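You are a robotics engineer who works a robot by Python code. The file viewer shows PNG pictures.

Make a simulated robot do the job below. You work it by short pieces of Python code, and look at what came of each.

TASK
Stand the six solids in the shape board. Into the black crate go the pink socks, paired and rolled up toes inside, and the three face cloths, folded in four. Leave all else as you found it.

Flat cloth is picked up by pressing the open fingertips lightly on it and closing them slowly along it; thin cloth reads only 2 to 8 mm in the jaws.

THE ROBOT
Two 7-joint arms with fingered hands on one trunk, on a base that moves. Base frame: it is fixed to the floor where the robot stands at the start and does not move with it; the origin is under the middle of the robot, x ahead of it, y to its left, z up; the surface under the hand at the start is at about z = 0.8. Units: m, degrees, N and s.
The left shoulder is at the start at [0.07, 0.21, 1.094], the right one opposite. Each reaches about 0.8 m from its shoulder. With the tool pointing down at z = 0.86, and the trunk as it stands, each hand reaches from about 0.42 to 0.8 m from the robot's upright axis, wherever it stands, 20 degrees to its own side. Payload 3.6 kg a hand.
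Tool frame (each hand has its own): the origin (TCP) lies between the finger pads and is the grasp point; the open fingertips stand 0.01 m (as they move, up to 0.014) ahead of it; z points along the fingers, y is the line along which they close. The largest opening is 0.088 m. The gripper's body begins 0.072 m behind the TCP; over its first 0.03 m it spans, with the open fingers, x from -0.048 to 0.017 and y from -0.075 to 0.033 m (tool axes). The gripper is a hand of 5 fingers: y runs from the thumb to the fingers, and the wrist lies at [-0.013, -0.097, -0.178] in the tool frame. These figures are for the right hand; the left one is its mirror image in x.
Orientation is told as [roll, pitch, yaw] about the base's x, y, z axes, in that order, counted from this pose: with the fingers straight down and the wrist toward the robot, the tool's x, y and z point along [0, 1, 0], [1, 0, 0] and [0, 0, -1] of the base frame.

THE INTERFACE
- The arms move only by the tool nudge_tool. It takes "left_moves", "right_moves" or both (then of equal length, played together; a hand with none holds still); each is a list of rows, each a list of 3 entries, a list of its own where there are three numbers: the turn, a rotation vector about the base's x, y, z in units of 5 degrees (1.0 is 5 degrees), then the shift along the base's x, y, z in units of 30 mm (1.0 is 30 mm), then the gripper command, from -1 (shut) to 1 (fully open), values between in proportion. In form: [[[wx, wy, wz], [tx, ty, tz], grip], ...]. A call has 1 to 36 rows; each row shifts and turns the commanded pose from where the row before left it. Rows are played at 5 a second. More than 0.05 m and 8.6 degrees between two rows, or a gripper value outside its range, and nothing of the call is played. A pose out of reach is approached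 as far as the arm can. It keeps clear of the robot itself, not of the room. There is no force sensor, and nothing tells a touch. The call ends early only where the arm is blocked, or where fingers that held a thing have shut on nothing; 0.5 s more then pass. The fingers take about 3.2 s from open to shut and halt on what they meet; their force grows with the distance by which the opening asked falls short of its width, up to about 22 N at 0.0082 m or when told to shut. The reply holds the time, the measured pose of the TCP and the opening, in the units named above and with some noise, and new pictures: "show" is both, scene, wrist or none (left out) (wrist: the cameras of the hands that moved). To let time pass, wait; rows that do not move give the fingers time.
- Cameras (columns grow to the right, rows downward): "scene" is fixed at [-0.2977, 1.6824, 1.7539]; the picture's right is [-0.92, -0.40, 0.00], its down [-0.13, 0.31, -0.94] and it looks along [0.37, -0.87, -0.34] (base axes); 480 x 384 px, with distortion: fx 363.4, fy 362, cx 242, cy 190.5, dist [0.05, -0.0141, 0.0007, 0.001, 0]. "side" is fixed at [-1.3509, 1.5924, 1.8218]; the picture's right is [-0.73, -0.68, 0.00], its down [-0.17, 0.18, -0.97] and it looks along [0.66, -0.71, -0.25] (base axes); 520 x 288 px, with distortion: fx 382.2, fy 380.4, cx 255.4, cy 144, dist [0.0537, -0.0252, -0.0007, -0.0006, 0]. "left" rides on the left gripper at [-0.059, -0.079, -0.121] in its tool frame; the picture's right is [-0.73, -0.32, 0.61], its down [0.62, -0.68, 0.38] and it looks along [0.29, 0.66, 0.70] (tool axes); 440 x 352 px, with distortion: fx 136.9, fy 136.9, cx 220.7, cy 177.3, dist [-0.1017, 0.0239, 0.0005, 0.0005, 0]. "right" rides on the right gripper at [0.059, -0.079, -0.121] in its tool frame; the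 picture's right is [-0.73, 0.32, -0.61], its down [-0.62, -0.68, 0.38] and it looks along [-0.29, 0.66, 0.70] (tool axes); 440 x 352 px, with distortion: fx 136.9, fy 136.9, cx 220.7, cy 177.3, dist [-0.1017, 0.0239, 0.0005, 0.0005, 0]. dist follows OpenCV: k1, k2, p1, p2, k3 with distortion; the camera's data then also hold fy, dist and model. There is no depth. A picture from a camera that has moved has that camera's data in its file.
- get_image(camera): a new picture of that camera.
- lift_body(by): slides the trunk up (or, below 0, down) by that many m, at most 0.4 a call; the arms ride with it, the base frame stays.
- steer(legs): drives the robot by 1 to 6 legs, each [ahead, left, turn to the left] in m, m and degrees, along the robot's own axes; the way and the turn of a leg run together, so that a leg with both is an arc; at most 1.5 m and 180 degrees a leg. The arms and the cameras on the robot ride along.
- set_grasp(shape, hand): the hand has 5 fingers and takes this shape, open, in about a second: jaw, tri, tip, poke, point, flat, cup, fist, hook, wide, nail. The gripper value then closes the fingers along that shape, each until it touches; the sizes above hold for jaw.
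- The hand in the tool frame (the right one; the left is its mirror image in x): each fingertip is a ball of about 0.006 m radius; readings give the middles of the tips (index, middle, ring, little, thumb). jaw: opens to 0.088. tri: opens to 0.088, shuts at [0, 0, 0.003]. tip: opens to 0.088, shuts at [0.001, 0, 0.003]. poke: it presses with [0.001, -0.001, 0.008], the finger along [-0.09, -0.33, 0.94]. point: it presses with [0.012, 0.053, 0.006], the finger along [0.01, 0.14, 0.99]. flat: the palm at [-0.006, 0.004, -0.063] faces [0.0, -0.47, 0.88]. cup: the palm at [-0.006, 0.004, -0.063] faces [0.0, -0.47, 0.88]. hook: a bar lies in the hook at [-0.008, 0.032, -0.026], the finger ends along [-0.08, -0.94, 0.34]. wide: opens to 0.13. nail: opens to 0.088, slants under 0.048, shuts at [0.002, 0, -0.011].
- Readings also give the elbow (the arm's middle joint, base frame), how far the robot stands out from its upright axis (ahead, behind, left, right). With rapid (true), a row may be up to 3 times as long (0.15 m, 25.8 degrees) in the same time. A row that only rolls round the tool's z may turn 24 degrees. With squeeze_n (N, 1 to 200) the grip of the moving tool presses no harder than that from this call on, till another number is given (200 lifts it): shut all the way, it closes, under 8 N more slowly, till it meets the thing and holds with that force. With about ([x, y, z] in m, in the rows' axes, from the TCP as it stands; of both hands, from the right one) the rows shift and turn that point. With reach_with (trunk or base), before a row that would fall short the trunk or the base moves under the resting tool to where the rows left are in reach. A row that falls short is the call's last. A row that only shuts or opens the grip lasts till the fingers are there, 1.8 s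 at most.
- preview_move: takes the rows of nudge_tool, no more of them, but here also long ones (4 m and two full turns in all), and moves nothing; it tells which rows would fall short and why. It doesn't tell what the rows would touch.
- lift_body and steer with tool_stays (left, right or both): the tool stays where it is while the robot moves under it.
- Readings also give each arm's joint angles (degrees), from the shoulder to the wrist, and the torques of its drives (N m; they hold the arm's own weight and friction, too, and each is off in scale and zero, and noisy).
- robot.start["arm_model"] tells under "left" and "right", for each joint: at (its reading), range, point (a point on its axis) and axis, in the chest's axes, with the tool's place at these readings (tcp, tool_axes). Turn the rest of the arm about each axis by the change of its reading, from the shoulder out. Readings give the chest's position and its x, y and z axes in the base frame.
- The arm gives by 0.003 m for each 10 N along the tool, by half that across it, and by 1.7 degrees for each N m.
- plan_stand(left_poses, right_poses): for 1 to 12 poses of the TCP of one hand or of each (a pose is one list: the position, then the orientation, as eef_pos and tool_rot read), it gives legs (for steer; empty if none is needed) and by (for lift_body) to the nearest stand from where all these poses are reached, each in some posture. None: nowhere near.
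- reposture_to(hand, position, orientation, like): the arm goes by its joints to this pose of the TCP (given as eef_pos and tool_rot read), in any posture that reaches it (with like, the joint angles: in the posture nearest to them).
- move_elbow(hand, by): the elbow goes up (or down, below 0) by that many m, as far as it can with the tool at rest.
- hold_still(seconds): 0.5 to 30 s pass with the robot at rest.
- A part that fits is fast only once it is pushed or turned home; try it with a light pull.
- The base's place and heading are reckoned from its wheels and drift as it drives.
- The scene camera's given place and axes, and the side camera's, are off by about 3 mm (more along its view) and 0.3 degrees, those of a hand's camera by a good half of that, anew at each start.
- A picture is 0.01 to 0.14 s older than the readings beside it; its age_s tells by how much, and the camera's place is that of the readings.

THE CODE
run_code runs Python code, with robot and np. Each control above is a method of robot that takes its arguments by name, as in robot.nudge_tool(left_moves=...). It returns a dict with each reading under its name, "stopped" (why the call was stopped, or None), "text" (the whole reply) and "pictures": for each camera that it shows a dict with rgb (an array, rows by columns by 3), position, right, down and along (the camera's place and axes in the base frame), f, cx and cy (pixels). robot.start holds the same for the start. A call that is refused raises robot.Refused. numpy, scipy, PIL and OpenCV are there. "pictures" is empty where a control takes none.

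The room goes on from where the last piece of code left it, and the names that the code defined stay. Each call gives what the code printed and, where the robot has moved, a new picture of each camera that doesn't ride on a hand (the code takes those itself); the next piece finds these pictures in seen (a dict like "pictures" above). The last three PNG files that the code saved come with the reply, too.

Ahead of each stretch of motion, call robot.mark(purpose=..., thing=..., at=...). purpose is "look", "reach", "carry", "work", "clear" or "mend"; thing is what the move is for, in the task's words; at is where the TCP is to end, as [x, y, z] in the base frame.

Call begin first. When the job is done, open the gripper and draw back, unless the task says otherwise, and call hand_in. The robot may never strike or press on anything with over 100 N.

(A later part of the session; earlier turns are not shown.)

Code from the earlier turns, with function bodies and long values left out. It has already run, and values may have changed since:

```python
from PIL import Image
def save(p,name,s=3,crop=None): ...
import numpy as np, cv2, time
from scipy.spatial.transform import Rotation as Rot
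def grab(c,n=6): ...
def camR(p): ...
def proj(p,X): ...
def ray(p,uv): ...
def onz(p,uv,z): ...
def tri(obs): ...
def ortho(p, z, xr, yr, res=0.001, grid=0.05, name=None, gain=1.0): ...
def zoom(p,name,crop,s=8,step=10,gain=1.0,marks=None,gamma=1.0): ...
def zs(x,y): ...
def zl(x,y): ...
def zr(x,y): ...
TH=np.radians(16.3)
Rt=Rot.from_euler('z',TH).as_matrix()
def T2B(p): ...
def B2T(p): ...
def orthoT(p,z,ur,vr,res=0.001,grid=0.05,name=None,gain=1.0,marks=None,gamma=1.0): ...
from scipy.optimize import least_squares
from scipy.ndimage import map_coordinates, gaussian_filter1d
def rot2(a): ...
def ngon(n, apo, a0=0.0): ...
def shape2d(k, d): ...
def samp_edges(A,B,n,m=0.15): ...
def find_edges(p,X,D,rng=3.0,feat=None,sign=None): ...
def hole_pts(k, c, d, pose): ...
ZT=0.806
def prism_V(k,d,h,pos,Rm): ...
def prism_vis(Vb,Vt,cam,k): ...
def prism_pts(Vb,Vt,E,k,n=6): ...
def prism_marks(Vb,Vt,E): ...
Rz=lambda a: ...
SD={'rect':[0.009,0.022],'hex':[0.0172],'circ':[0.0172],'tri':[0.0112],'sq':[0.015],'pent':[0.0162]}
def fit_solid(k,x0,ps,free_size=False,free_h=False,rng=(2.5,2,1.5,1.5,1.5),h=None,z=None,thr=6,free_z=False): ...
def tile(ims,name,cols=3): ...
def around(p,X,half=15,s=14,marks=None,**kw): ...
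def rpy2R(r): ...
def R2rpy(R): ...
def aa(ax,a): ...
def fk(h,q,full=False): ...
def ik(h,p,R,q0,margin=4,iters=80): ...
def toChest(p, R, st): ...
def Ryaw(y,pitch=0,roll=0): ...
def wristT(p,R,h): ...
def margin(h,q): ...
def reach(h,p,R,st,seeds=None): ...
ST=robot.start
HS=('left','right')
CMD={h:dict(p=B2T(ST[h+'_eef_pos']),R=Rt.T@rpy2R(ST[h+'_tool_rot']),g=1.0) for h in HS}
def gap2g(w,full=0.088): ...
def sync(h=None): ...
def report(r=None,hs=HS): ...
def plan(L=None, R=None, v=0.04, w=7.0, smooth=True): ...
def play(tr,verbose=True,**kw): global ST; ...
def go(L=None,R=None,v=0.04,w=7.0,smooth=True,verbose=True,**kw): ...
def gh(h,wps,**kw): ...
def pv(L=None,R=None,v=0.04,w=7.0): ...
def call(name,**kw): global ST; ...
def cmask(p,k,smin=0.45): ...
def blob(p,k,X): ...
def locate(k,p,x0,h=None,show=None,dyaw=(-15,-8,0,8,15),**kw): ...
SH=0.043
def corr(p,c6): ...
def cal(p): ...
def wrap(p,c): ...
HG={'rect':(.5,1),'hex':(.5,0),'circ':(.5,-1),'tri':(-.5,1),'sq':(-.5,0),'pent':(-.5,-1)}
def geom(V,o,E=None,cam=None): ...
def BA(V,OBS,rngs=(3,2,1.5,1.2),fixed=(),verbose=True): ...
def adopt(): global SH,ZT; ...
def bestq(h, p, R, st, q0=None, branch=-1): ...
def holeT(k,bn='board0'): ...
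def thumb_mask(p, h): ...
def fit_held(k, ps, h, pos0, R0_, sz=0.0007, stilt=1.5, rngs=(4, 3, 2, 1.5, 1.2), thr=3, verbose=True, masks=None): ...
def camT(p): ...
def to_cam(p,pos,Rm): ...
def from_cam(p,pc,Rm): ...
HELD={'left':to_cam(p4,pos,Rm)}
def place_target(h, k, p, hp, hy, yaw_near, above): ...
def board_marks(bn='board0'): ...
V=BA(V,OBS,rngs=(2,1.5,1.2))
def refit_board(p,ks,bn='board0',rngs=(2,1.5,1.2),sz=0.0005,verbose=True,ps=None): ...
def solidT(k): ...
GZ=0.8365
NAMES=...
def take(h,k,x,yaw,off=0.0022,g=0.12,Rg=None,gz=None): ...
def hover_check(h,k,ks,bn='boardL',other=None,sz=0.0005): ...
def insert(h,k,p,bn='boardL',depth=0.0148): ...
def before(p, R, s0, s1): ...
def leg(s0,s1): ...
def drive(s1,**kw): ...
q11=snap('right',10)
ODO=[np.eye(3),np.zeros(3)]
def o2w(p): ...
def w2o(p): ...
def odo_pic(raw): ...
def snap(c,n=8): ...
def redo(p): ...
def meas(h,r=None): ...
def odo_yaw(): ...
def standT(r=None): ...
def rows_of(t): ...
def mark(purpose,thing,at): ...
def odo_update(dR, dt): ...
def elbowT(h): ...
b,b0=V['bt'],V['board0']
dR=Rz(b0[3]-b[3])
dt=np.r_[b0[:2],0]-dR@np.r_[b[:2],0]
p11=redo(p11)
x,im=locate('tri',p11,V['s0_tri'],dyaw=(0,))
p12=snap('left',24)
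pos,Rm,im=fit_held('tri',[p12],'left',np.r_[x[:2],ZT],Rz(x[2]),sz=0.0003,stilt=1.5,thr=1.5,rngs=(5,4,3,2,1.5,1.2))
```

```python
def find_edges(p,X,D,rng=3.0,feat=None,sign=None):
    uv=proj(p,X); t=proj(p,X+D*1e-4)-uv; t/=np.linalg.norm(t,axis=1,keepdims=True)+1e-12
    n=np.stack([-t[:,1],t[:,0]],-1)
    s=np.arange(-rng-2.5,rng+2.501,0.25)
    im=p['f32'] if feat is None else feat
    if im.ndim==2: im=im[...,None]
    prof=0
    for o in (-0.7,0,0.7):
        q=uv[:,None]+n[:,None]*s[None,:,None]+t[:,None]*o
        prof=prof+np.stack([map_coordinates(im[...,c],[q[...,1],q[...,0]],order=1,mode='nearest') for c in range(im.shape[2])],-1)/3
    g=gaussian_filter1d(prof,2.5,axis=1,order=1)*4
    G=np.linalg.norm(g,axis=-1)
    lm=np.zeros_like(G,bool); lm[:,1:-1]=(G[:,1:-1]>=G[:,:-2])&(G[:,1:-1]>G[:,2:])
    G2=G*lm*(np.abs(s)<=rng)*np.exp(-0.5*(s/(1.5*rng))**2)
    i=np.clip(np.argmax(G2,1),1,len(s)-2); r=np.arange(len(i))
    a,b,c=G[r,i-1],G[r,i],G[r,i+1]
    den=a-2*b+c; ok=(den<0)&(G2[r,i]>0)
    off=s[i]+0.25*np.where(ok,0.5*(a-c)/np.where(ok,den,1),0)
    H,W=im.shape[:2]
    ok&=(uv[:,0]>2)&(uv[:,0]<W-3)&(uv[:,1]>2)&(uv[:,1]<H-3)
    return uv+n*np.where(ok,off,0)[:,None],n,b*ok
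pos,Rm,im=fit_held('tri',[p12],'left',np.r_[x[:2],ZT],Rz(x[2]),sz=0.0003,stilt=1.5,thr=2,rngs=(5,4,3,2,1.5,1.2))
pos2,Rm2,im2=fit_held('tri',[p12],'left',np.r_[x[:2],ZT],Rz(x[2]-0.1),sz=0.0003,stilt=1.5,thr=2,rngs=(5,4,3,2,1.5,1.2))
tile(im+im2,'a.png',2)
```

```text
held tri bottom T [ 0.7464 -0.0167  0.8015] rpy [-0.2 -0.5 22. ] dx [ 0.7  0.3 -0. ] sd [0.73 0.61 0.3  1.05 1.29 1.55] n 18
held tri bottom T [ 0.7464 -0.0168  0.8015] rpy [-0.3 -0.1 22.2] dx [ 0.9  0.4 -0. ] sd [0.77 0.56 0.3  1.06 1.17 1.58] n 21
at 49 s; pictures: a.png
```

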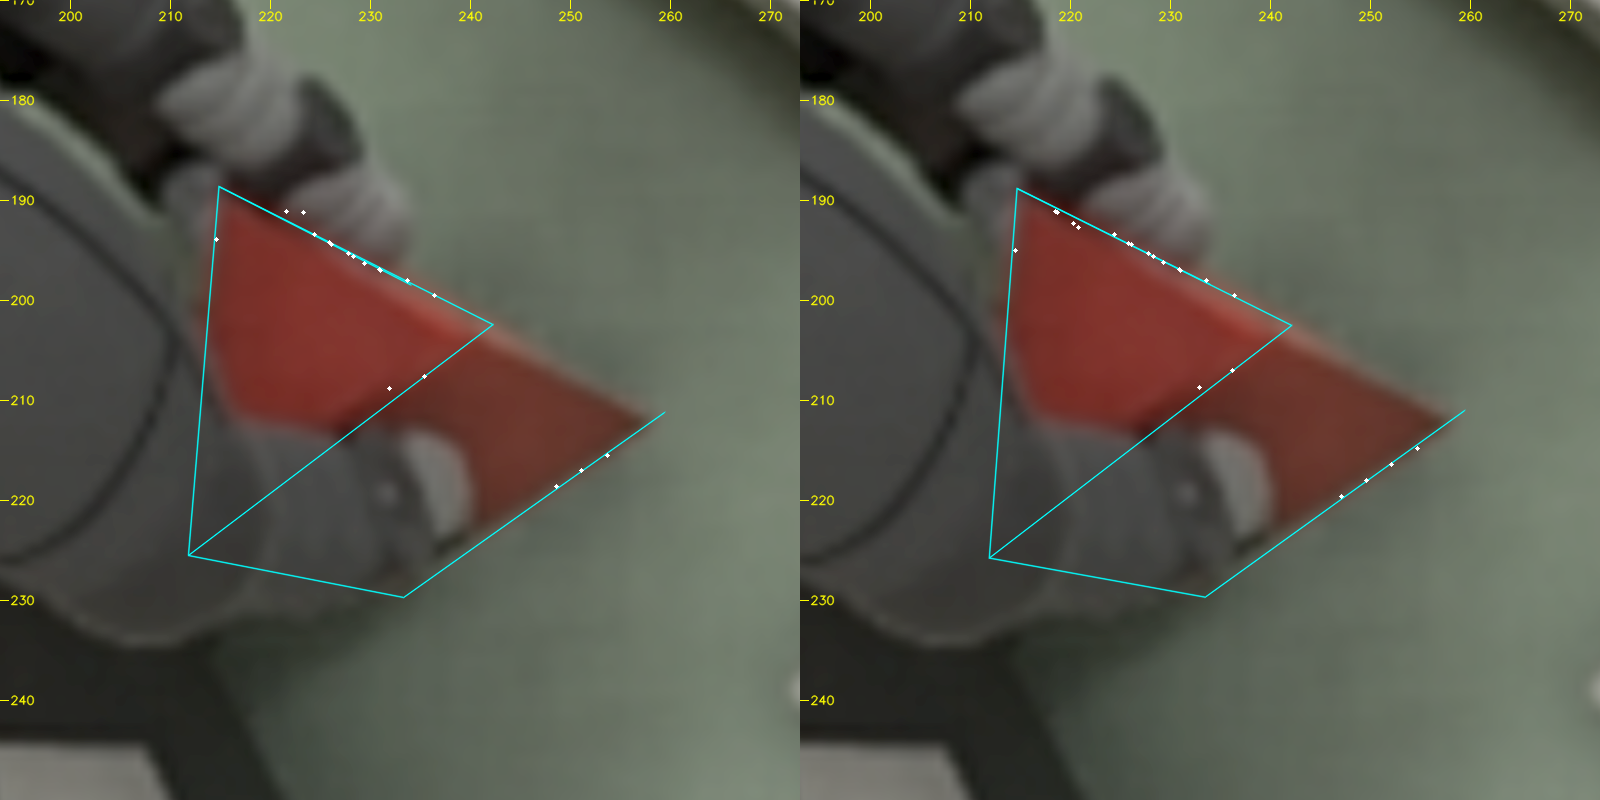

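```python
def prism_vis(Vb,Vt,cam,k):
    n=len(Vb); up=Vt[0]-Vb[0]
    vis=[]
    for i in range(n):
        j=(i+1)%n; nn=np.cross(Vb[j]-Vb[i],up); nn/=np.linalg.norm(nn)
        v=cam-(Vb[i]+Vt[j])/2; vis.append(nn@v/np.linalg.norm(v))
    E=[]; e0=0.0 if k=='circ' else 0.03
    for i in range(n):
        j=(i+1)%n
        E.append(('t',i,j,'in' if vis[i]>e0 else 'sil'))
        if vis[i]>0.05: E.append(('b',i,j,'sil'))
        a,b=vis[i-1]>e0,vis[i]>e0
        if a!=b: E.append(('v',i,i,'sil'))
        elif a and b and k!='circ' and min(vis[i-1],vis[i])>0.2: E.append(('v',i,i,'in'))
    return E
pos,Rm,im=fit_held('tri',[p12],'left',pos,Rm,sz=0.0003,stilt=1.0,thr=2,rngs=(2,1.5,1.2))
HELD['left']=to_cam(p12,pos,Rm)
V['boardL']=V['board0'].copy()
hp,hy=holeT('tri')
tp,tR=place_target('left','tri',p12,hp,hy,-119,0.012); print(tp,R2rpy(tR))
p0=CMD['left']['p'].copy()
Lw=[(p0+[-0.006,0,0.042],None,None,0.02),(tp+[0.02,0,0.012],tR,None),(tp,tR,None,2)]
pv(L=Lw+[(tp-[0,0,0.027],None,None)])
mark('carry',NAMES['tri'],tp-[0,0,0.027])
go(L=Lw,v=0.035)
print(ST['left_fingertips'])
p13,im13=hover_check('left','tri',['pent'])
tile(im+im13+[zoom(p13,None,(0,0,440,352),2,20,marks=board_marks('boardL'))],'a.png',2)
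```

```text
held tri bottom T [ 0.7462 -0.0178  0.8015] rpy [-0.  -0.2 16.1] dx [-0.1 -1.1  0. ] sd [0.96 0.59 0.3  0.88 0.93 1.98] n 17
[ 0.5609 -0.0414  0.8719] [  -0.2077   -0.0587 -114.5377]
10 rows: every row is in reach
left fingertips at the last pose, as now bent (base frame): [[0.536, 0.104, 0.841], [0.549, 0.093, 0.842], [0.567, 0.113, 0.896], [0.576, 0.113, 0.901], [0.549, 0.132, 0.843]]
t 51.4 stopped: None chest [0.197 0.151 1.093]
  left T [ 0.5602 -0.0416  0.8724] rpy [  -0.4   -0.1 -114.6] err mm [-0.7 -0.2  0.5] gap 0.0184 q [96.7, 24.6, -105.3, 108.1, 103.3, -40.3, -18.0]
[[-0.0075, 0.0085, 0.0045], [0.0073, 0.0163, 0.0026], [0.0221, -0.0044, -0.0552], [0.0306, -0.0052, -0.059], [0.0013, -0.0224, 0.0028]]
held tri bottom T [ 0.5636 -0.0368  0.837 ] rpy [ 0.2 -0.8  9.3] dx [-0.7  0.9  0.1] sd [0.36 0.68 0.65 1.18 1.   0.87] n 23
board [ 0.6063 -0.1151  0.8249] 0.7101105449268663 moved mm [1.6137 2.2371 0.0259] rms 0.5209601995487539
hole [ 0.5653 -0.0356  0.8249] 0.7101105449268663 off mm [  1.6685   1.2082 -12.1047]
at 51 s; pictures: scene, side, a.png
```

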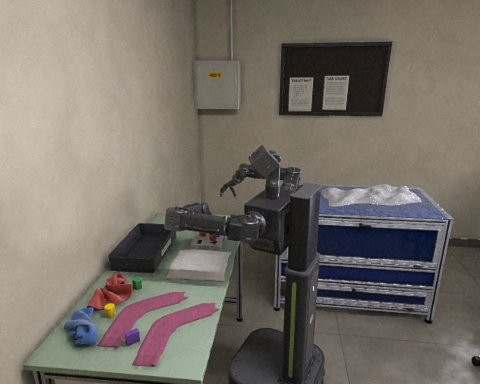

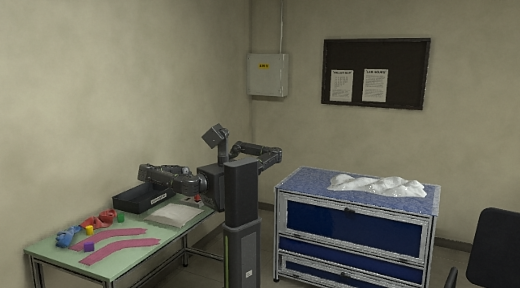

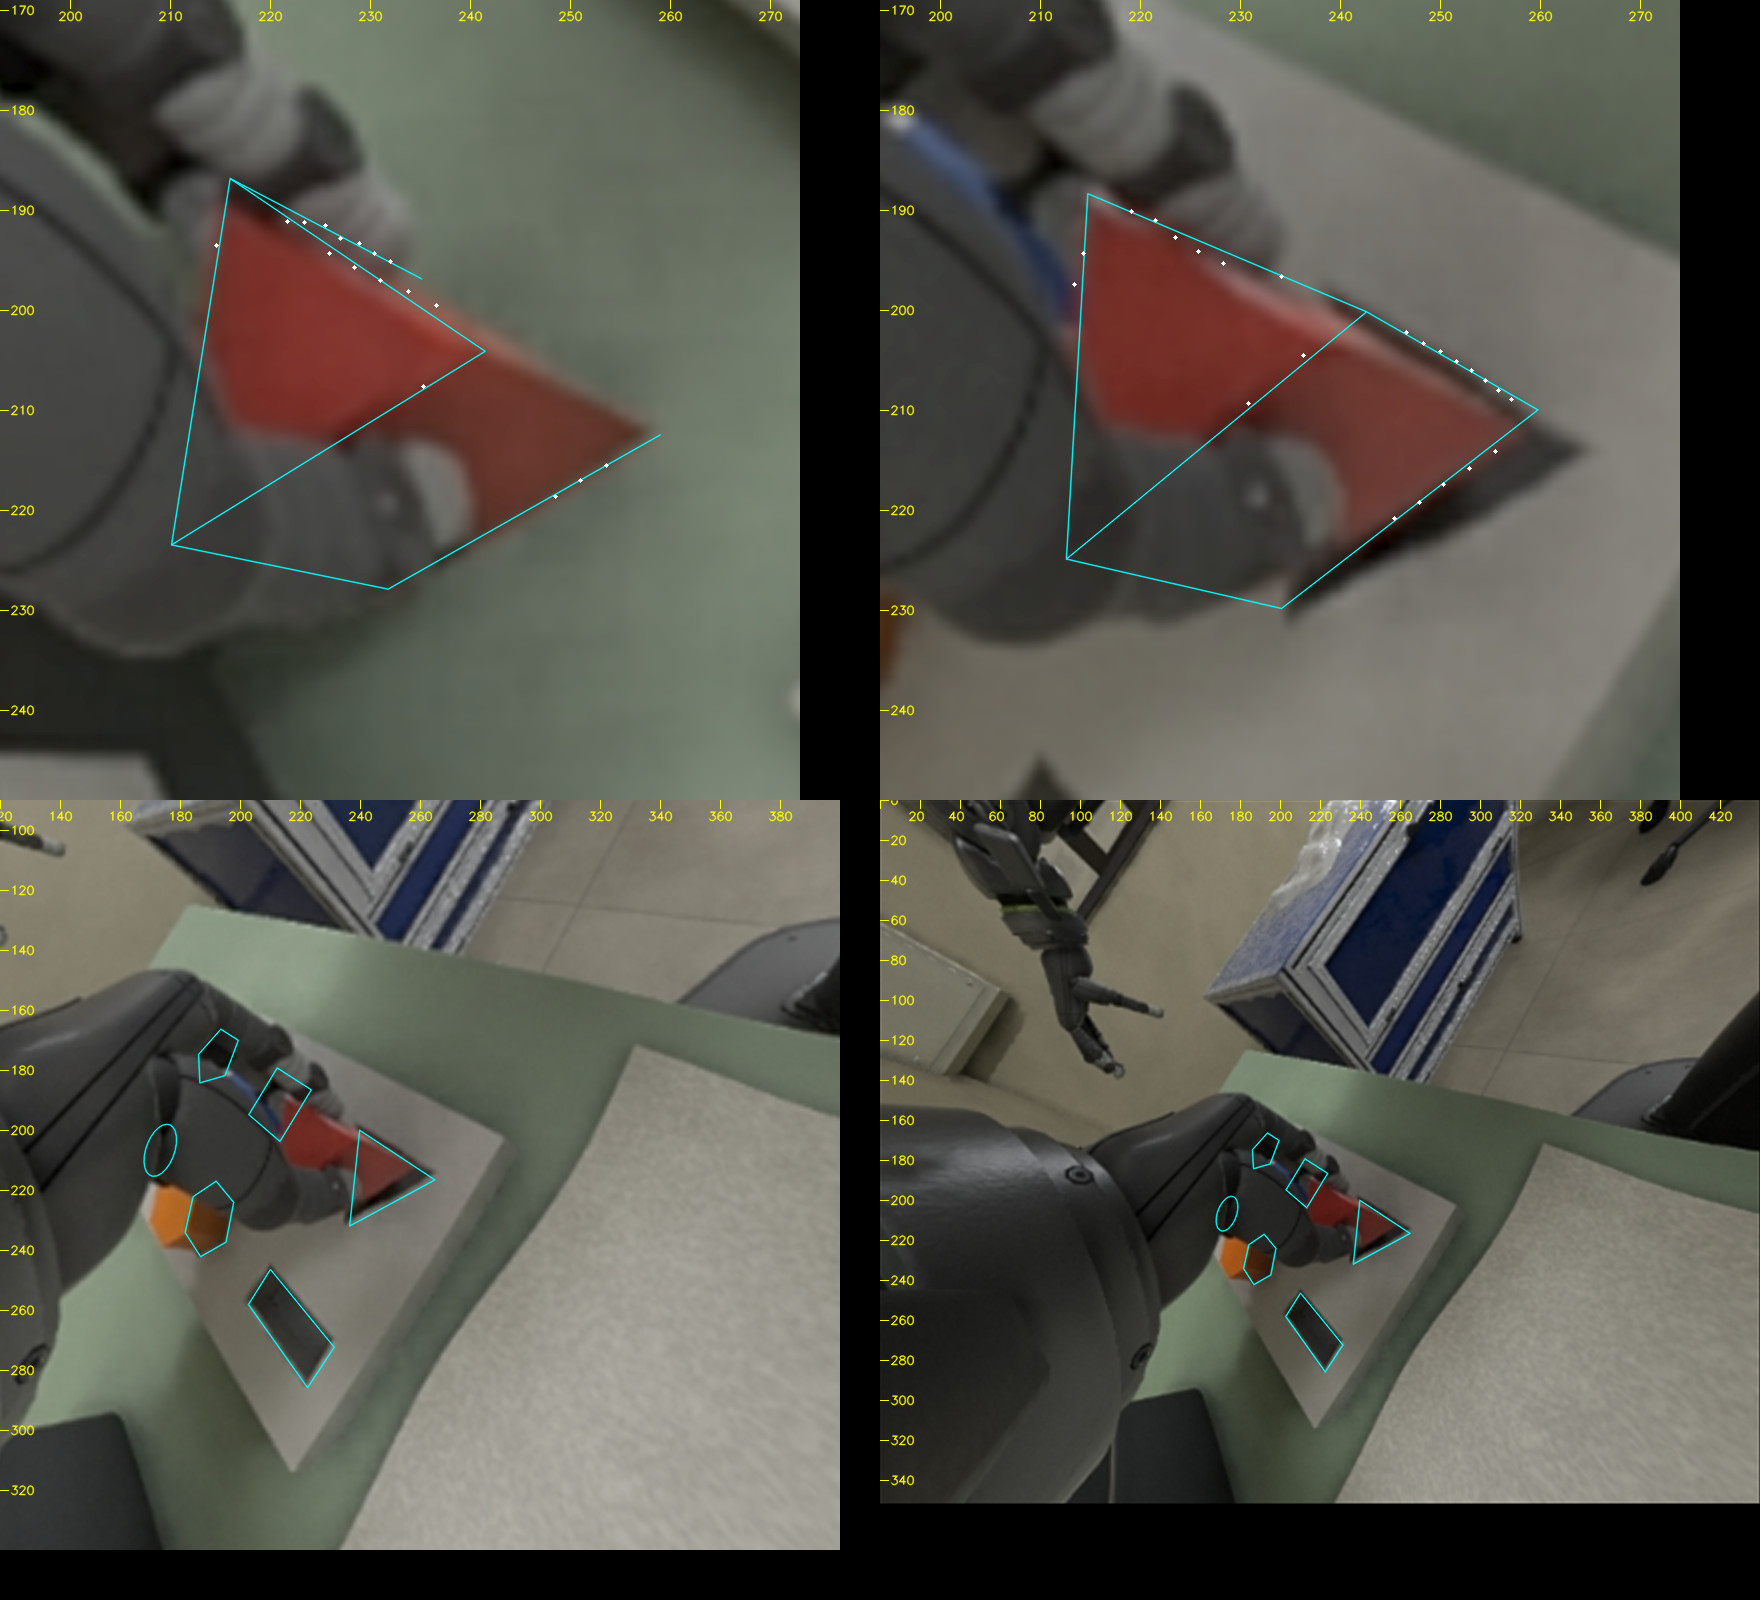

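```python
CHR={'tri':[1,-0.7,-0.3],'rect':[0.3,-1,0.7],'pent':[-0.7,1,-0.3],'circ':[0.5,0.5,-1],'sq':[-.7,-.3,1],'hex':[1,0,-1]}
from scipy.spatial import ConvexHull
def fit_sil(k,p,h,pos0,R0_,sz=0.0003,stilt=0.7,syaw=8,rngs=(3,2,1.5,1.2),mask=None,thr=4,bevel=0.0):
    feat=p['f32']@np.array(CHR[k],np.float32)
    m=thumb_mask(p,h) if mask is None else mask
    x=np.zeros(6); sig=np.r_[.004,.004,sz,np.radians([stilt,stilt,syaw if k!='circ' else .01])]
    def pose(x):
        Rm=Rot.from_rotvec(x[3:]).as_matrix()@R0_; c=pos0+R0_@[0,0,0.032]+x[:3]; return c-Rm@[0,0,0.032],Rm
    def VV(x): return np.vstack(prism_V(k,SD[k],SH,*pose(x)))
    for rg in rngs:
        W=VV(x); uv=proj(p,W); hv=ConvexHull(uv).vertices; idx=[]
        for a,b in zip(hv,np.roll(hv,-1)):
            L=np.linalg.norm(uv[a]-uv[b]); n=max(1,int(L/2))
            ts=[0.5] if n==1 else np.linspace(min(.4,2.5/L),1-min(.4,2.5/L),n)
            idx+=[(a,b,t) for t in ts]
        ia,ib,t=[np.array(z) for z in zip(*idx)]
        P_=lambda W:W[ia]+(W[ib]-W[ia])*t[:,None]
        D=W[ib]-W[ia]; D/=np.linalg.norm(D,axis=1,keepdims=True)
        e,n,w=find_edges(p,P_(W),D,rg,feat=feat); jj=np.round(proj(p,P_(W))).astype(int); ii=np.round(e).astype(int)
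        ww=(w>thr)*~m[jj[:,1],jj[:,0]]*~m[ii[:,1],ii[:,0]]; s=0.3*max(1,rg/1.2)
        def f(x):
            r=((proj(p,P_(VV(x)))-e)*n).sum(1); return np.r_[np.sign(r)*np.sqrt(np.log1p((r/s)**2))*0.7*ww,x/sig]
        r=least_squares(f,x,x_scale=sig); x=r.x
    pos,Rm=pose(x); cov=np.linalg.inv(r.jac.T@r.jac)
    print('sil',k,'bottom T',B2T(pos),'rpy',np.round(Rot.from_matrix(Rt.T@Rm).as_euler('xyz',degrees=True),1),'sd',np.round(np.sqrt(np.diag(cov))*[1000,1000,1000,57,57,57],2),'n',ww.sum())
    c=pos+Rm@[0,0,0.02]; u,v=np.round(proj(p,c)).astype(int); Vb,Vt=prism_V(k,SD[k],SH,pos,Rm)
    im=around(p,c,40,10,marks=prism_marks(Vb,Vt,prism_vis(Vb,Vt,p['position'],k)),gamma=0.75)
    for q in e[ww>0]: cv2.circle(im,tuple(np.round((q-[u-40,v-40])*10).astype(int).tolist()),2,(255,255,255),-1)
    return pos,Rm,[im]
def small_thumb(p,h):
    poly=np.array([[0,150],[150,150],[188,175],[203,190],[211,201],[217,211],[236,211],[241,216],[241,226],[232,240],[100,352],[0,352]])
    if h=='right': poly[:,0]=441-poly[:,0]
    m=np.zeros(p['rgb'].shape[:2],np.uint8); cv2.fillPoly(m,[poly],1); return cv2.dilate(m,np.ones((3,3),np.uint8))>0
posa,Rma,ima=fit_sil('tri',p12,'left',np.r_[x[:2],ZT],Rz(x[2]),mask=small_thumb(p12,'left'))
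posb,Rmb,imb=fit_sil('tri',p13,'left',*from_cam(p13,*to_cam(p12,posa,Rma)),mask=small_thumb(p12,'left'))
def refit_board2(p,ks,bn,h,k,rngs=(2,1.5,1.2),sz=0.0004,syaw=0.3):
    b=V[bn].copy(); b0=b.copy()
    occ=cv2.dilate((cmask(p,k,0.25)|small_thumb(p,h)).astype(np.uint8),np.ones((3,3),np.uint8))>0
    def pts(b):
        o=[hole_pts(kk,np.array(HG[kk])*V['pit'],V['hd_'+kk],b) for kk in ks]; return np.vstack([a[0] for a in o]),np.vstack([a[1] for a in o])
    for rg in rngs:
        X,D=pts(b); e,n,w=find_edges(p,X,D,rg); jj=np.clip(np.round(proj(p,X)).astype(int),0,[439,351]); ww=(w>6)*~occ[jj[:,1],jj[:,0]]; s=0.3*max(1,rg/1.2)
        def f(b):
            r=((proj(p,pts(b)[0])-e)*n).sum(1)*ww; return np.r_[np.sign(r)*np.sqrt(np.log1p((r/s)**2))*0.7,(b[2]-b0[2])/sz,(b[3]-b0[3])/np.radians(syaw)]
        r=least_squares(f,b,x_scale=[.001,.001,.001,.01]); b=r.x
    print('board',B2T(b[:3]),np.degrees(b[3]-TH),'moved mm',B2T(b[:3]-b0[:3])*1000,'n',ww.sum()); return b
V['boardL']=refit_board2(p13,['rect','tri'],'board0','left','tri')
print(holeT('tri','boardL'))
tile(ima+imb+[zoom(p13,None,(190,185,290,290),8,marks=board_marks('boardL'),gamma=0.8)],'a.png',2)
```

```text
sil tri bottom T [ 0.7473 -0.0173  0.8014] rpy [-0.4 -0.3 20. ] sd [0.33 0.34 0.29 0.62 0.51 0.62] n 39
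sil tri bottom T [ 0.5645 -0.0376  0.8368] rpy [-0.4  0.5  4.8] sd [0.29 0.37 0.29 0.65 0.52 0.7 ] n 39
board [ 0.6047 -0.1166  0.8249] 0.7444583509681203 moved mm [ 0.0746  0.7952 -0.0168] n 18
(array([ 0.5637, -0.037 ,  0.8249]), np.float64(0.7444583509681203))
at 51 s; pictures: a.png
```

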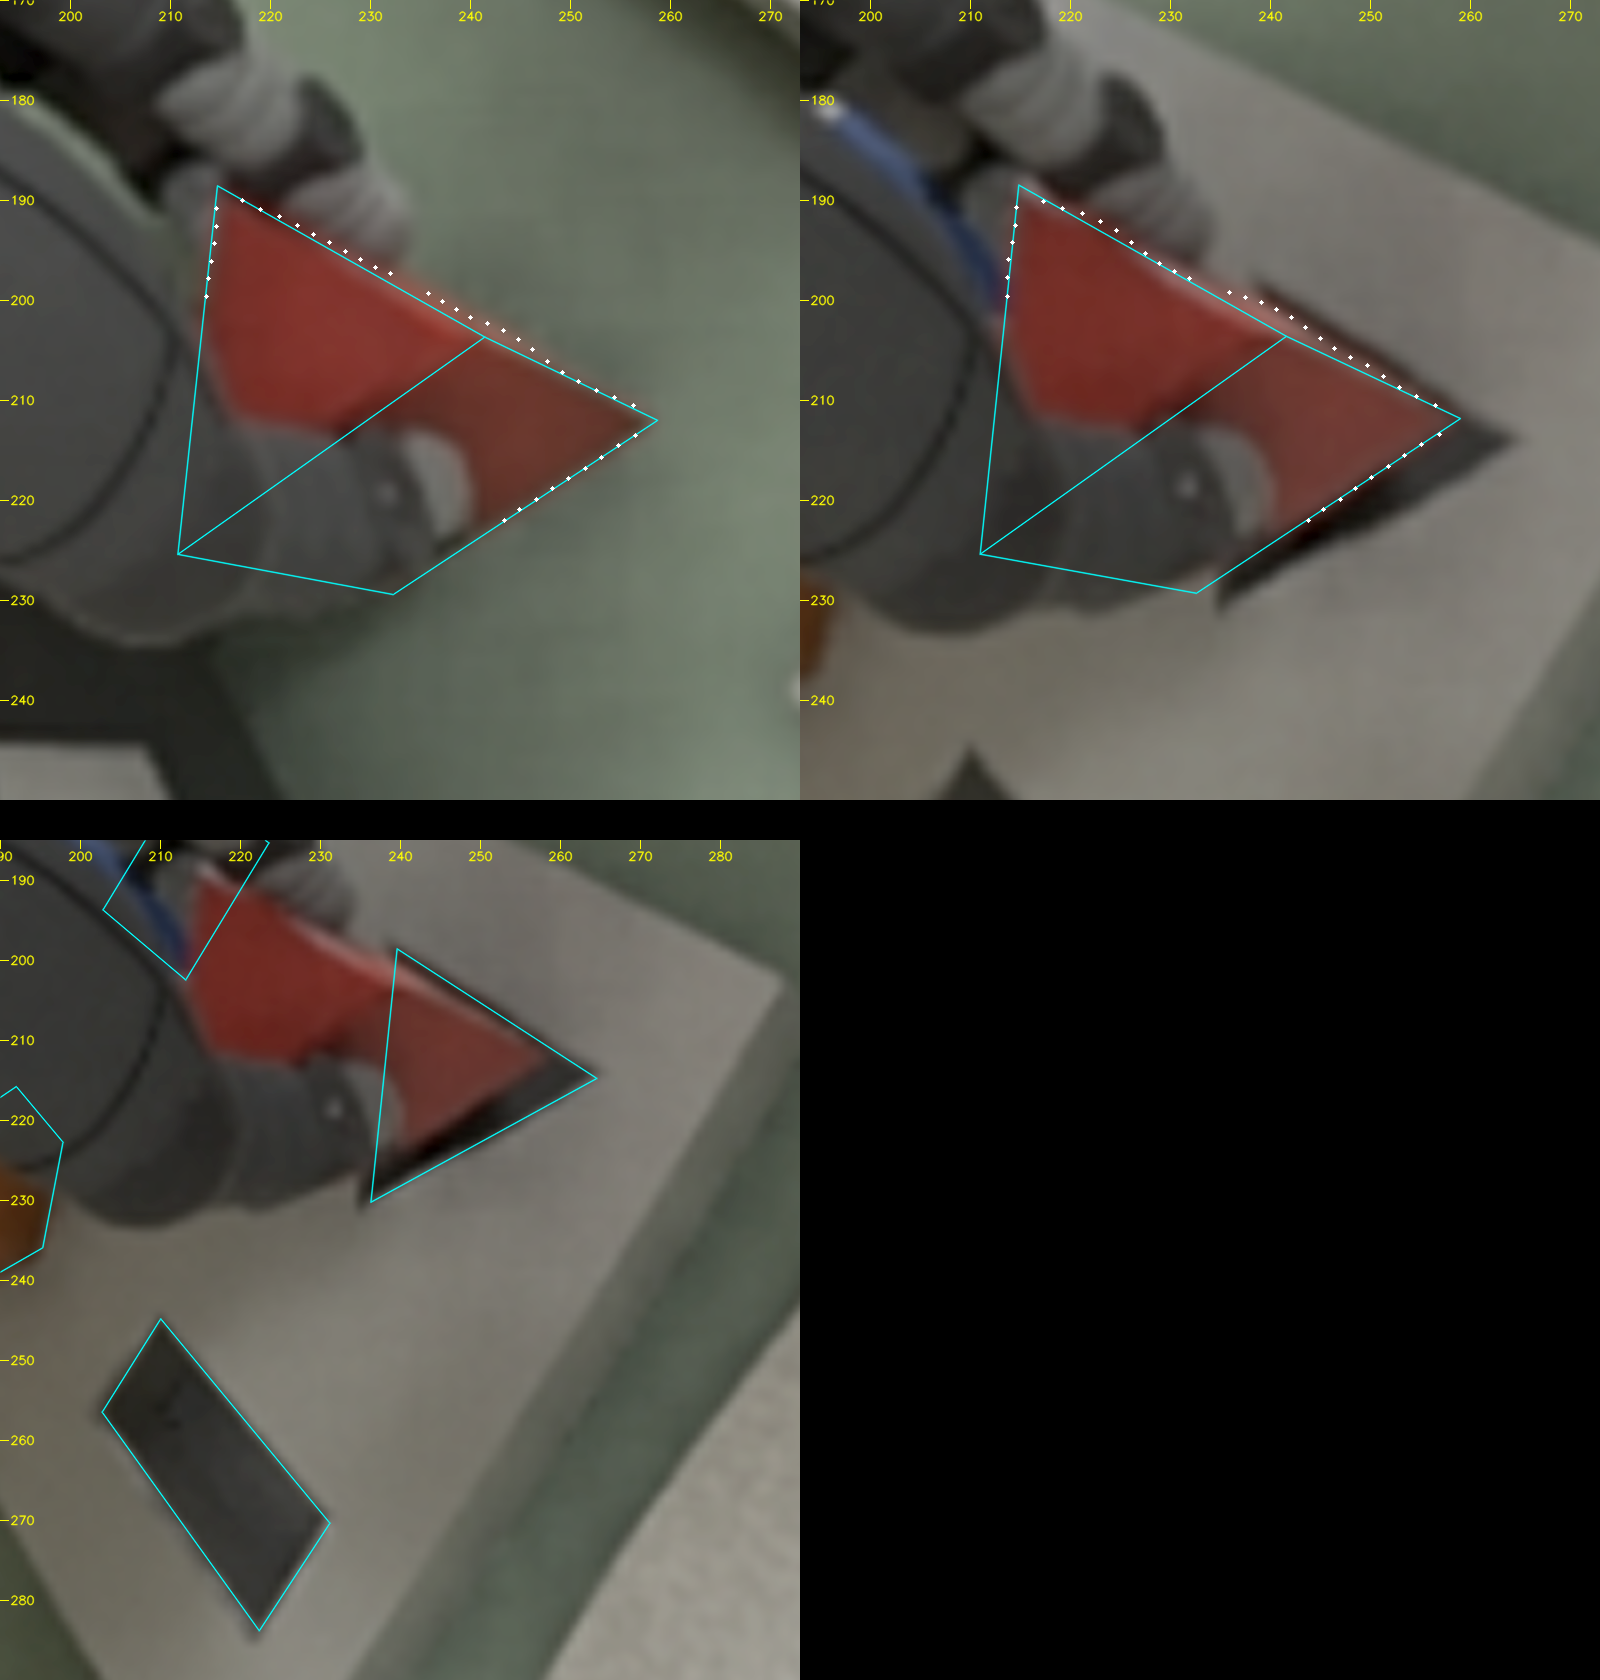

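```python
HELD['left']=to_cam(p13,posb,Rmb)
p14,im=insert('left','tri',p13)
print(ST['left_fingertips'])
refit_board2(p14,['rect'],'boardL','left','tri')
tile(im+[zoom(p14,None,(190,170,290,270),8,marks=board_marks('boardL'),gamma=0.8)],'a.png',2)
```

```text
corr [-1.3562  0.5874 -7.9952] [   0.0552    0.5506 -118.5605]
t 53.3 stopped: None chest [0.197 0.151 1.093]
  left T [ 0.5588 -0.0414  0.8455] rpy [   0.2    0.6 -118.4] err mm [-0.7 -0.6  0.4] gap 0.0184 q [93.0, 23.5, -105.8, 106.2, 102.5, -40.5, -23.5]
bottom by hand [ 0.5639 -0.0373  0.8101] hole [ 0.5637 -0.037   0.8249]
[[-0.0075, 0.0085, 0.0045], [0.0073, 0.0163, 0.0026], [0.0221, -0.0044, -0.0552], [0.0306, -0.0052, -0.059], [0.0013, -0.0224, 0.0028]]
board [ 0.6047 -0.1168  0.8249] 0.757120111003724 moved mm [-0.0328 -0.2536  0.031 ] n 10
at 53 s; pictures: scene, side, a.png
```

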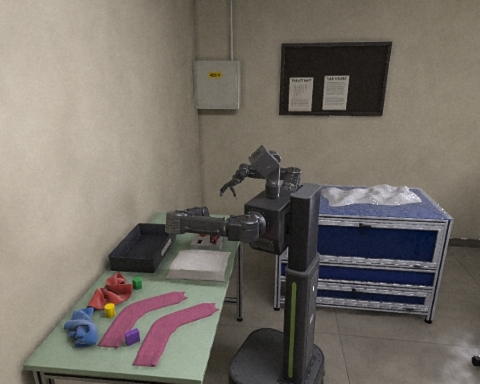

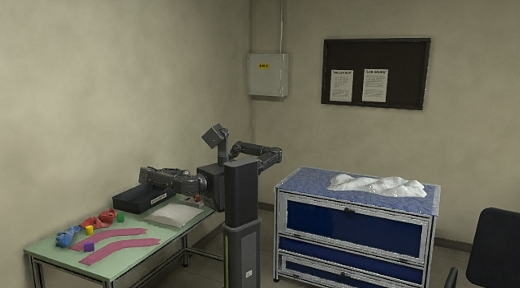

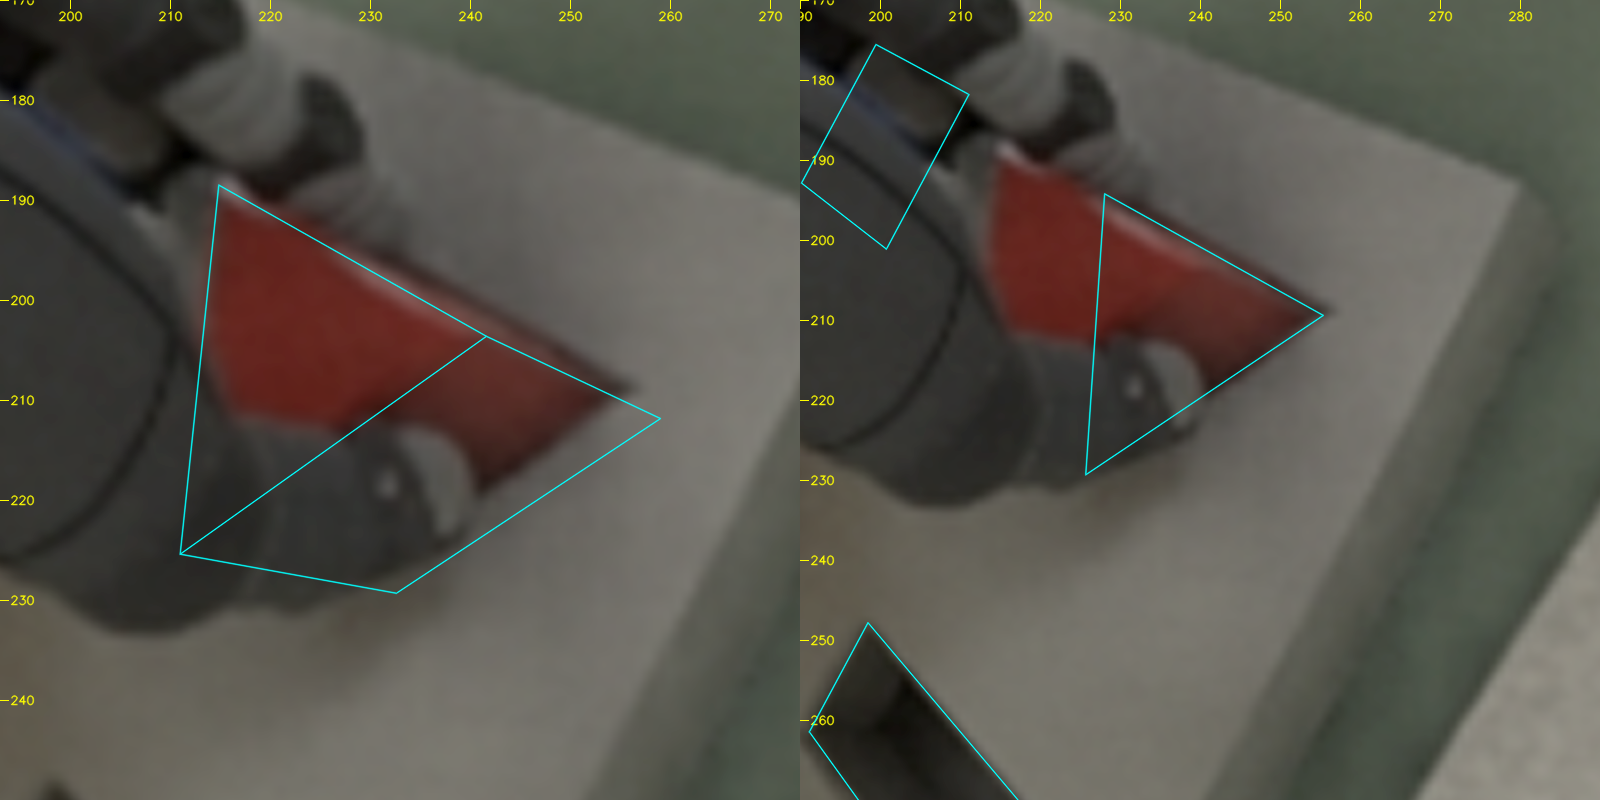

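```python
c,y=solidT('pent'); print(c,y)
p0=CMD['left']['p'].copy()
Lw=[(p0+[0,0.002,0.045],None,None,0.02),([0.70,0.27,0.91],Ryaw(-75),0.2),([c[0]-0.008,c[1],0.90],Ryaw(y),0.2),([c[0]-0.003,c[1],0.885],None,None,1)]
r=pv(L=Lw+[([c[0],c[1],GZ],None,None),([c[0],c[1],0.89],None,None),([0.66,0.2,0.905],Ryaw(-60),None),([0.566,-0.198,0.90],Ryaw(-71),None),([0.566,-0.198,0.845],None,None)])
if 'every row is in reach' in r['text']:
    mark('clear',NAMES['tri'],p0+[0,0,0.045])
    go(L=[(None,None,-0.08)],verbose=False)
    mark('reach',NAMES['pent'],[c[0],c[1],GZ])
    go(L=Lw)
    p15=snap('left',10)
    x,im=locate('pent',p15,V['s0_pent'],dyaw=(-5,0,5))
    tile([im,zoom(p15,None,(0,0,440,352),3,20)],'a.png',2); print(elbowT('left'))
```

```text
[0.8246 0.3773] -47.9710220917231
41 rows: every row is in reach
left fingertips at the last pose, as now bent (base frame): [[0.591, -0.05, 0.841], [0.608, -0.048, 0.842], [0.609, -0.023, 0.9], [0.616, -0.017, 0.904], [0.581, -0.02, 0.842]]
t 59.9 stopped: None chest [0.196 0.153 1.096]
  left T [0.822  0.3768 0.8857] rpy [  0.2   0.1 -48.2] err mm [ 0.4 -0.5  0.7] gap 0.0528 q [100.1, 82.8, -106.8, 95.4, 102.9, -47.8, -21.0]
pent T [0.8239 0.3767] yaw -50.0 [0.0429 0.8015 0.017 ] score 0.71
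[0.5055 0.5896 1.099 ]
at 60 s; pictures: scene, side
```

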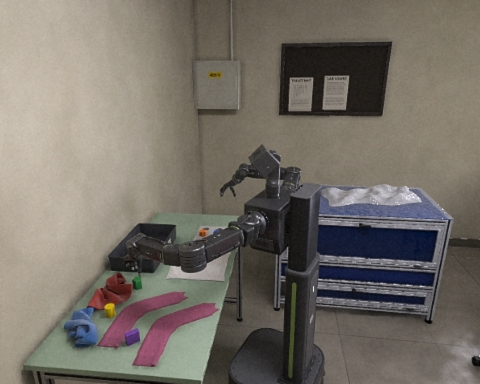

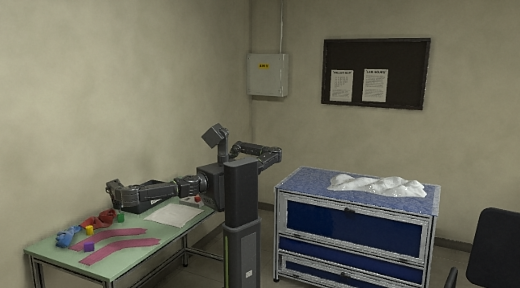

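```python
zoom(p15,'a.png',(0,0,440,352),3,20,gamma=0.8); Image.fromarray(im).save('b.png')
```

```text
at 60 s; pictures: a.png, b.png
```

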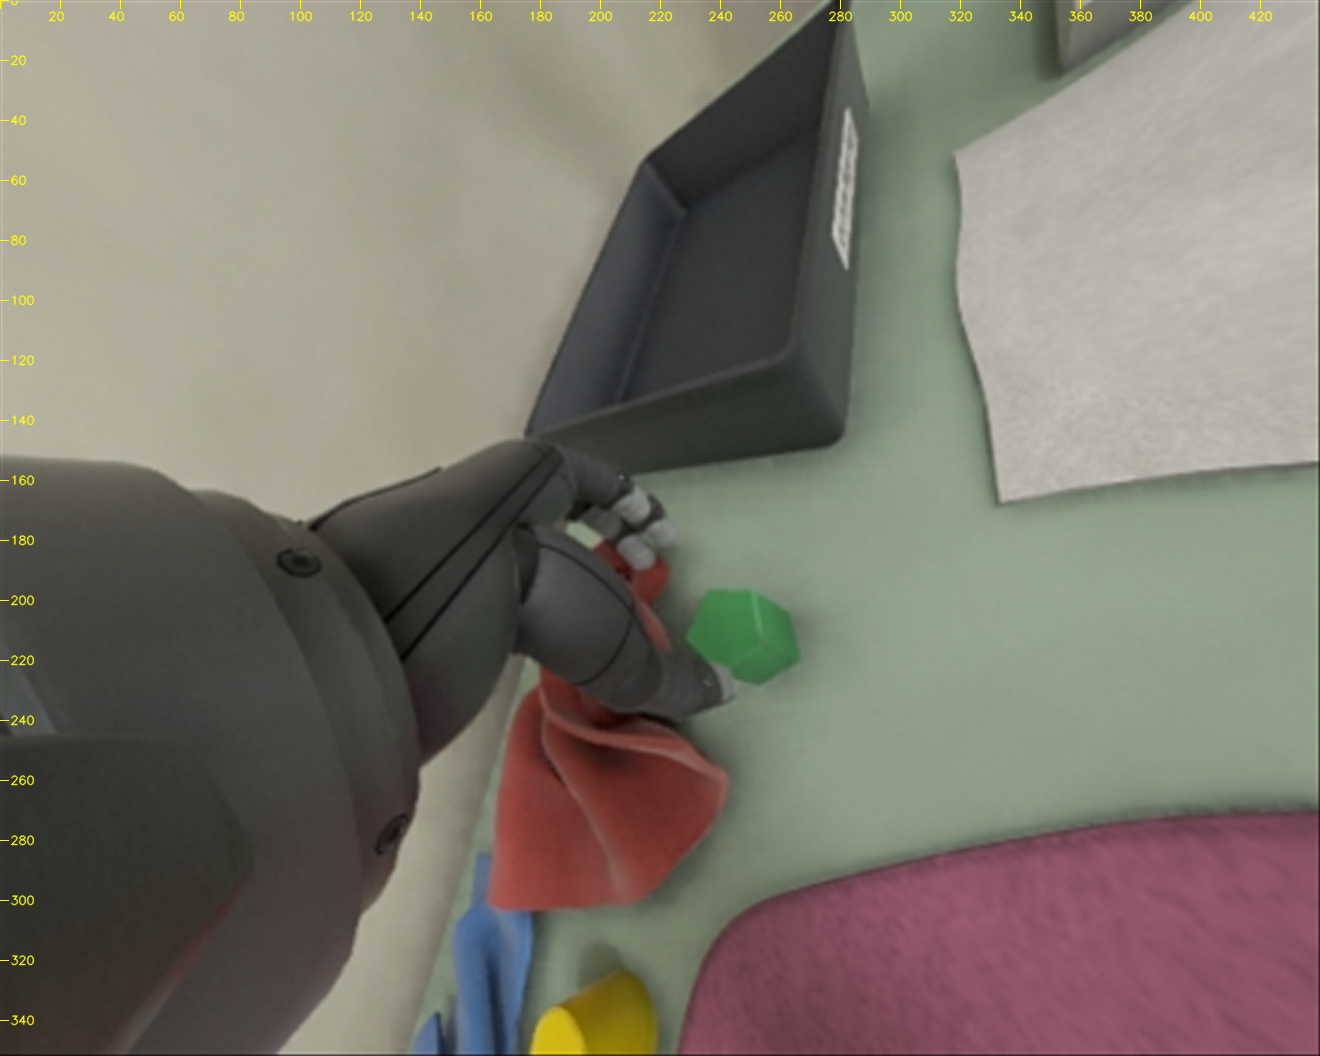

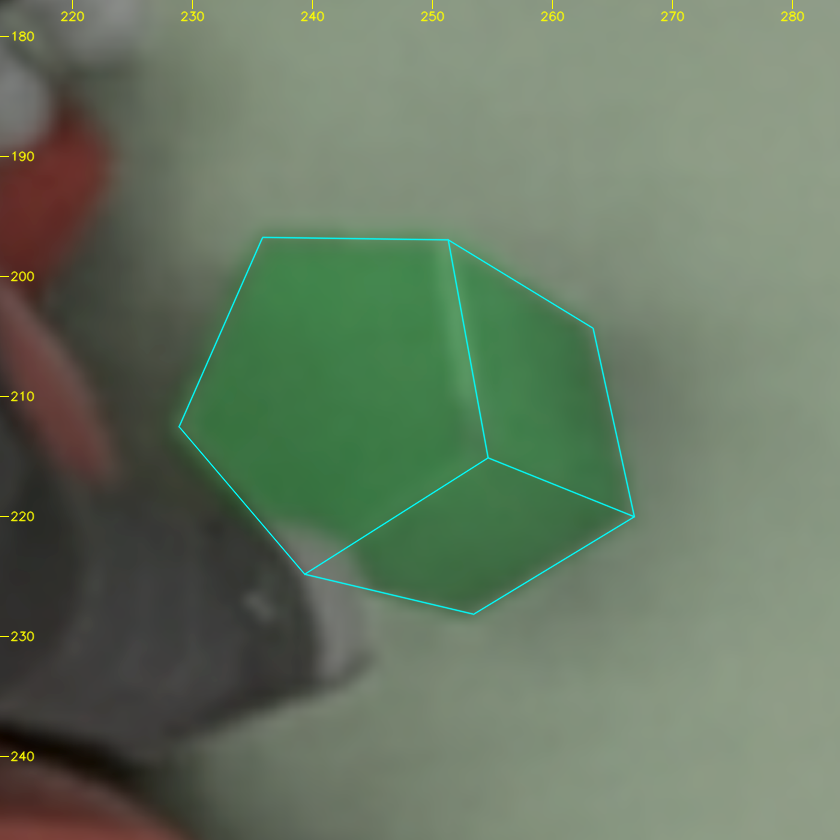

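```python
def take(h,k,x,yaw,off=0.0022,g=0.12,Rg=None,gz=None):
    c=B2T([x[0],x[1],0]); Rg=Ryaw(yaw) if Rg is None else Rg
    gp=np.r_[c[:2],GZ if gz is None else gz]+off*Ryaw(yaw)[:,1]
    mark('reach',NAMES[k],gp)
    gh(h,[(gp+[0,0,0.02],Rg,None,0.015),(gp,None,g,0.012)],verbose=False)
    gh(h,[(None,None,-1.0)],squeeze_n=10)
    p=snap(h,12)
    pos,Rm,im=fit_sil(k,p,h,np.r_[x[:2],ZT],Rz(x[2]),mask=small_thumb(p,h)|thumb_mask(p,h),rngs=(4,3,2,1.5,1.2),thr=2.5)
    HELD[h]=to_cam(p,pos,Rm)
    return p,im
def hover_check(h,k,ks,bn='boardL'):
    p=snap(h,14)
    pos,Rm,im=fit_sil(k,p,h,*from_cam(p,*HELD[h]),mask=small_thumb(p,h)|thumb_mask(p,h),thr=2.5)
    HELD[h]=to_cam(p,pos,Rm)
    V[bn]=refit_board2(p,ks,'board0',h,k)
    hp,hy=holeT(k,bn); print('hole',hp,hy,'off mm',(hp-B2T(pos))*1000)
    im.append(zoom(p,None,(160,130,360,330),4,20,marks=board_marks(bn),gamma=0.8))
    return p,im
p16,im=take('left','pent',x,np.degrees(x[2]-TH),off=0.0035,g=0.15)
print(ST['left_fingertips'])
hp,hy=holeT('pent')
tp,tR=place_target('left','pent',p16,hp,hy,-71,0.012); print(tp,R2rpy(tR))
p0=CMD['left']['p'].copy()
if ST['left_finger_gap']>0.025:
    mark('carry',NAMES['pent'],tp-[0,0,0.027])
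    go(L=[(p0+[-0.012,0,0.045],None,None,0.02),([0.68,0.22,0.91],Ryaw(-60),None),(tp+[0.003,0.02,0.034],tR,None),(tp,tR,None,3)])
    p17,im17=hover_check('left','pent',['pent','circ'])
    q17=snap('right',8); pos,Rm=from_cam(p17,*HELD['left']); Vb,Vt=prism_V('pent',SD['pent'],SH,pos,Rm)
    im17.append(around(q17,pos,40,10,marks=prism_marks(Vb,Vt,prism_vis(Vb,Vt,q17['position'],'pent'))+board_marks('boardL'),gamma=0.8))
    tile(im+im17,'a.png',2)
```

```text
t 63.3 stopped: None chest [0.197 0.153 1.096]
  left T [0.826  0.3733 0.8368] rpy [  0.1   0.2 -49.7] err mm [-0.2 -0.8  0.3] gap 0.03 q [93.4, 80.0, -108.3, 92.0, 106.0, -40.5, -26.4]
sil pent bottom T [0.8252 0.3752 0.8016] rpy [  0.2   0.2 -49.2] sd [0.34 0.14 0.29 0.45 0.6  1.26] n 34
[[-0.0065, 0.0179, 0.0036], [0.0087, 0.0197, 0.0025], [0.0208, -0.0061, -0.0503], [0.0305, -0.007, -0.0555], [0.0003, -0.0247, 0.0021]]
[ 0.5662 -0.1991  0.8718] [ -0.1609  -0.2435 -71.9859]
t 69.8 stopped: None chest [0.196 0.151 1.095]
  left T [ 0.5661 -0.2002  0.8722] rpy [ -0.2  -0.  -72. ] err mm [-0.1 -1.1  0.4] gap 0.0276 q [88.8, -2.9, -96.7, 84.7, 63.7, -54.6, 45.8]
sil pent bottom T [ 0.5658 -0.1978  0.8372] rpy [  0.2   0.6 -71.3] sd [0.31 0.19 0.29 0.48 0.56 1.24] n 35
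board [ 0.6043 -0.117   0.8249] 0.8747065943922315 moved mm [-0.3837  0.3617  0.    ] n 8
hole [ 0.5655 -0.1977  0.8249] 0.8747065943922315 off mm [ -0.2763   0.1431 -12.2671]
at 70 s; pictures: scene, side, a.png
```

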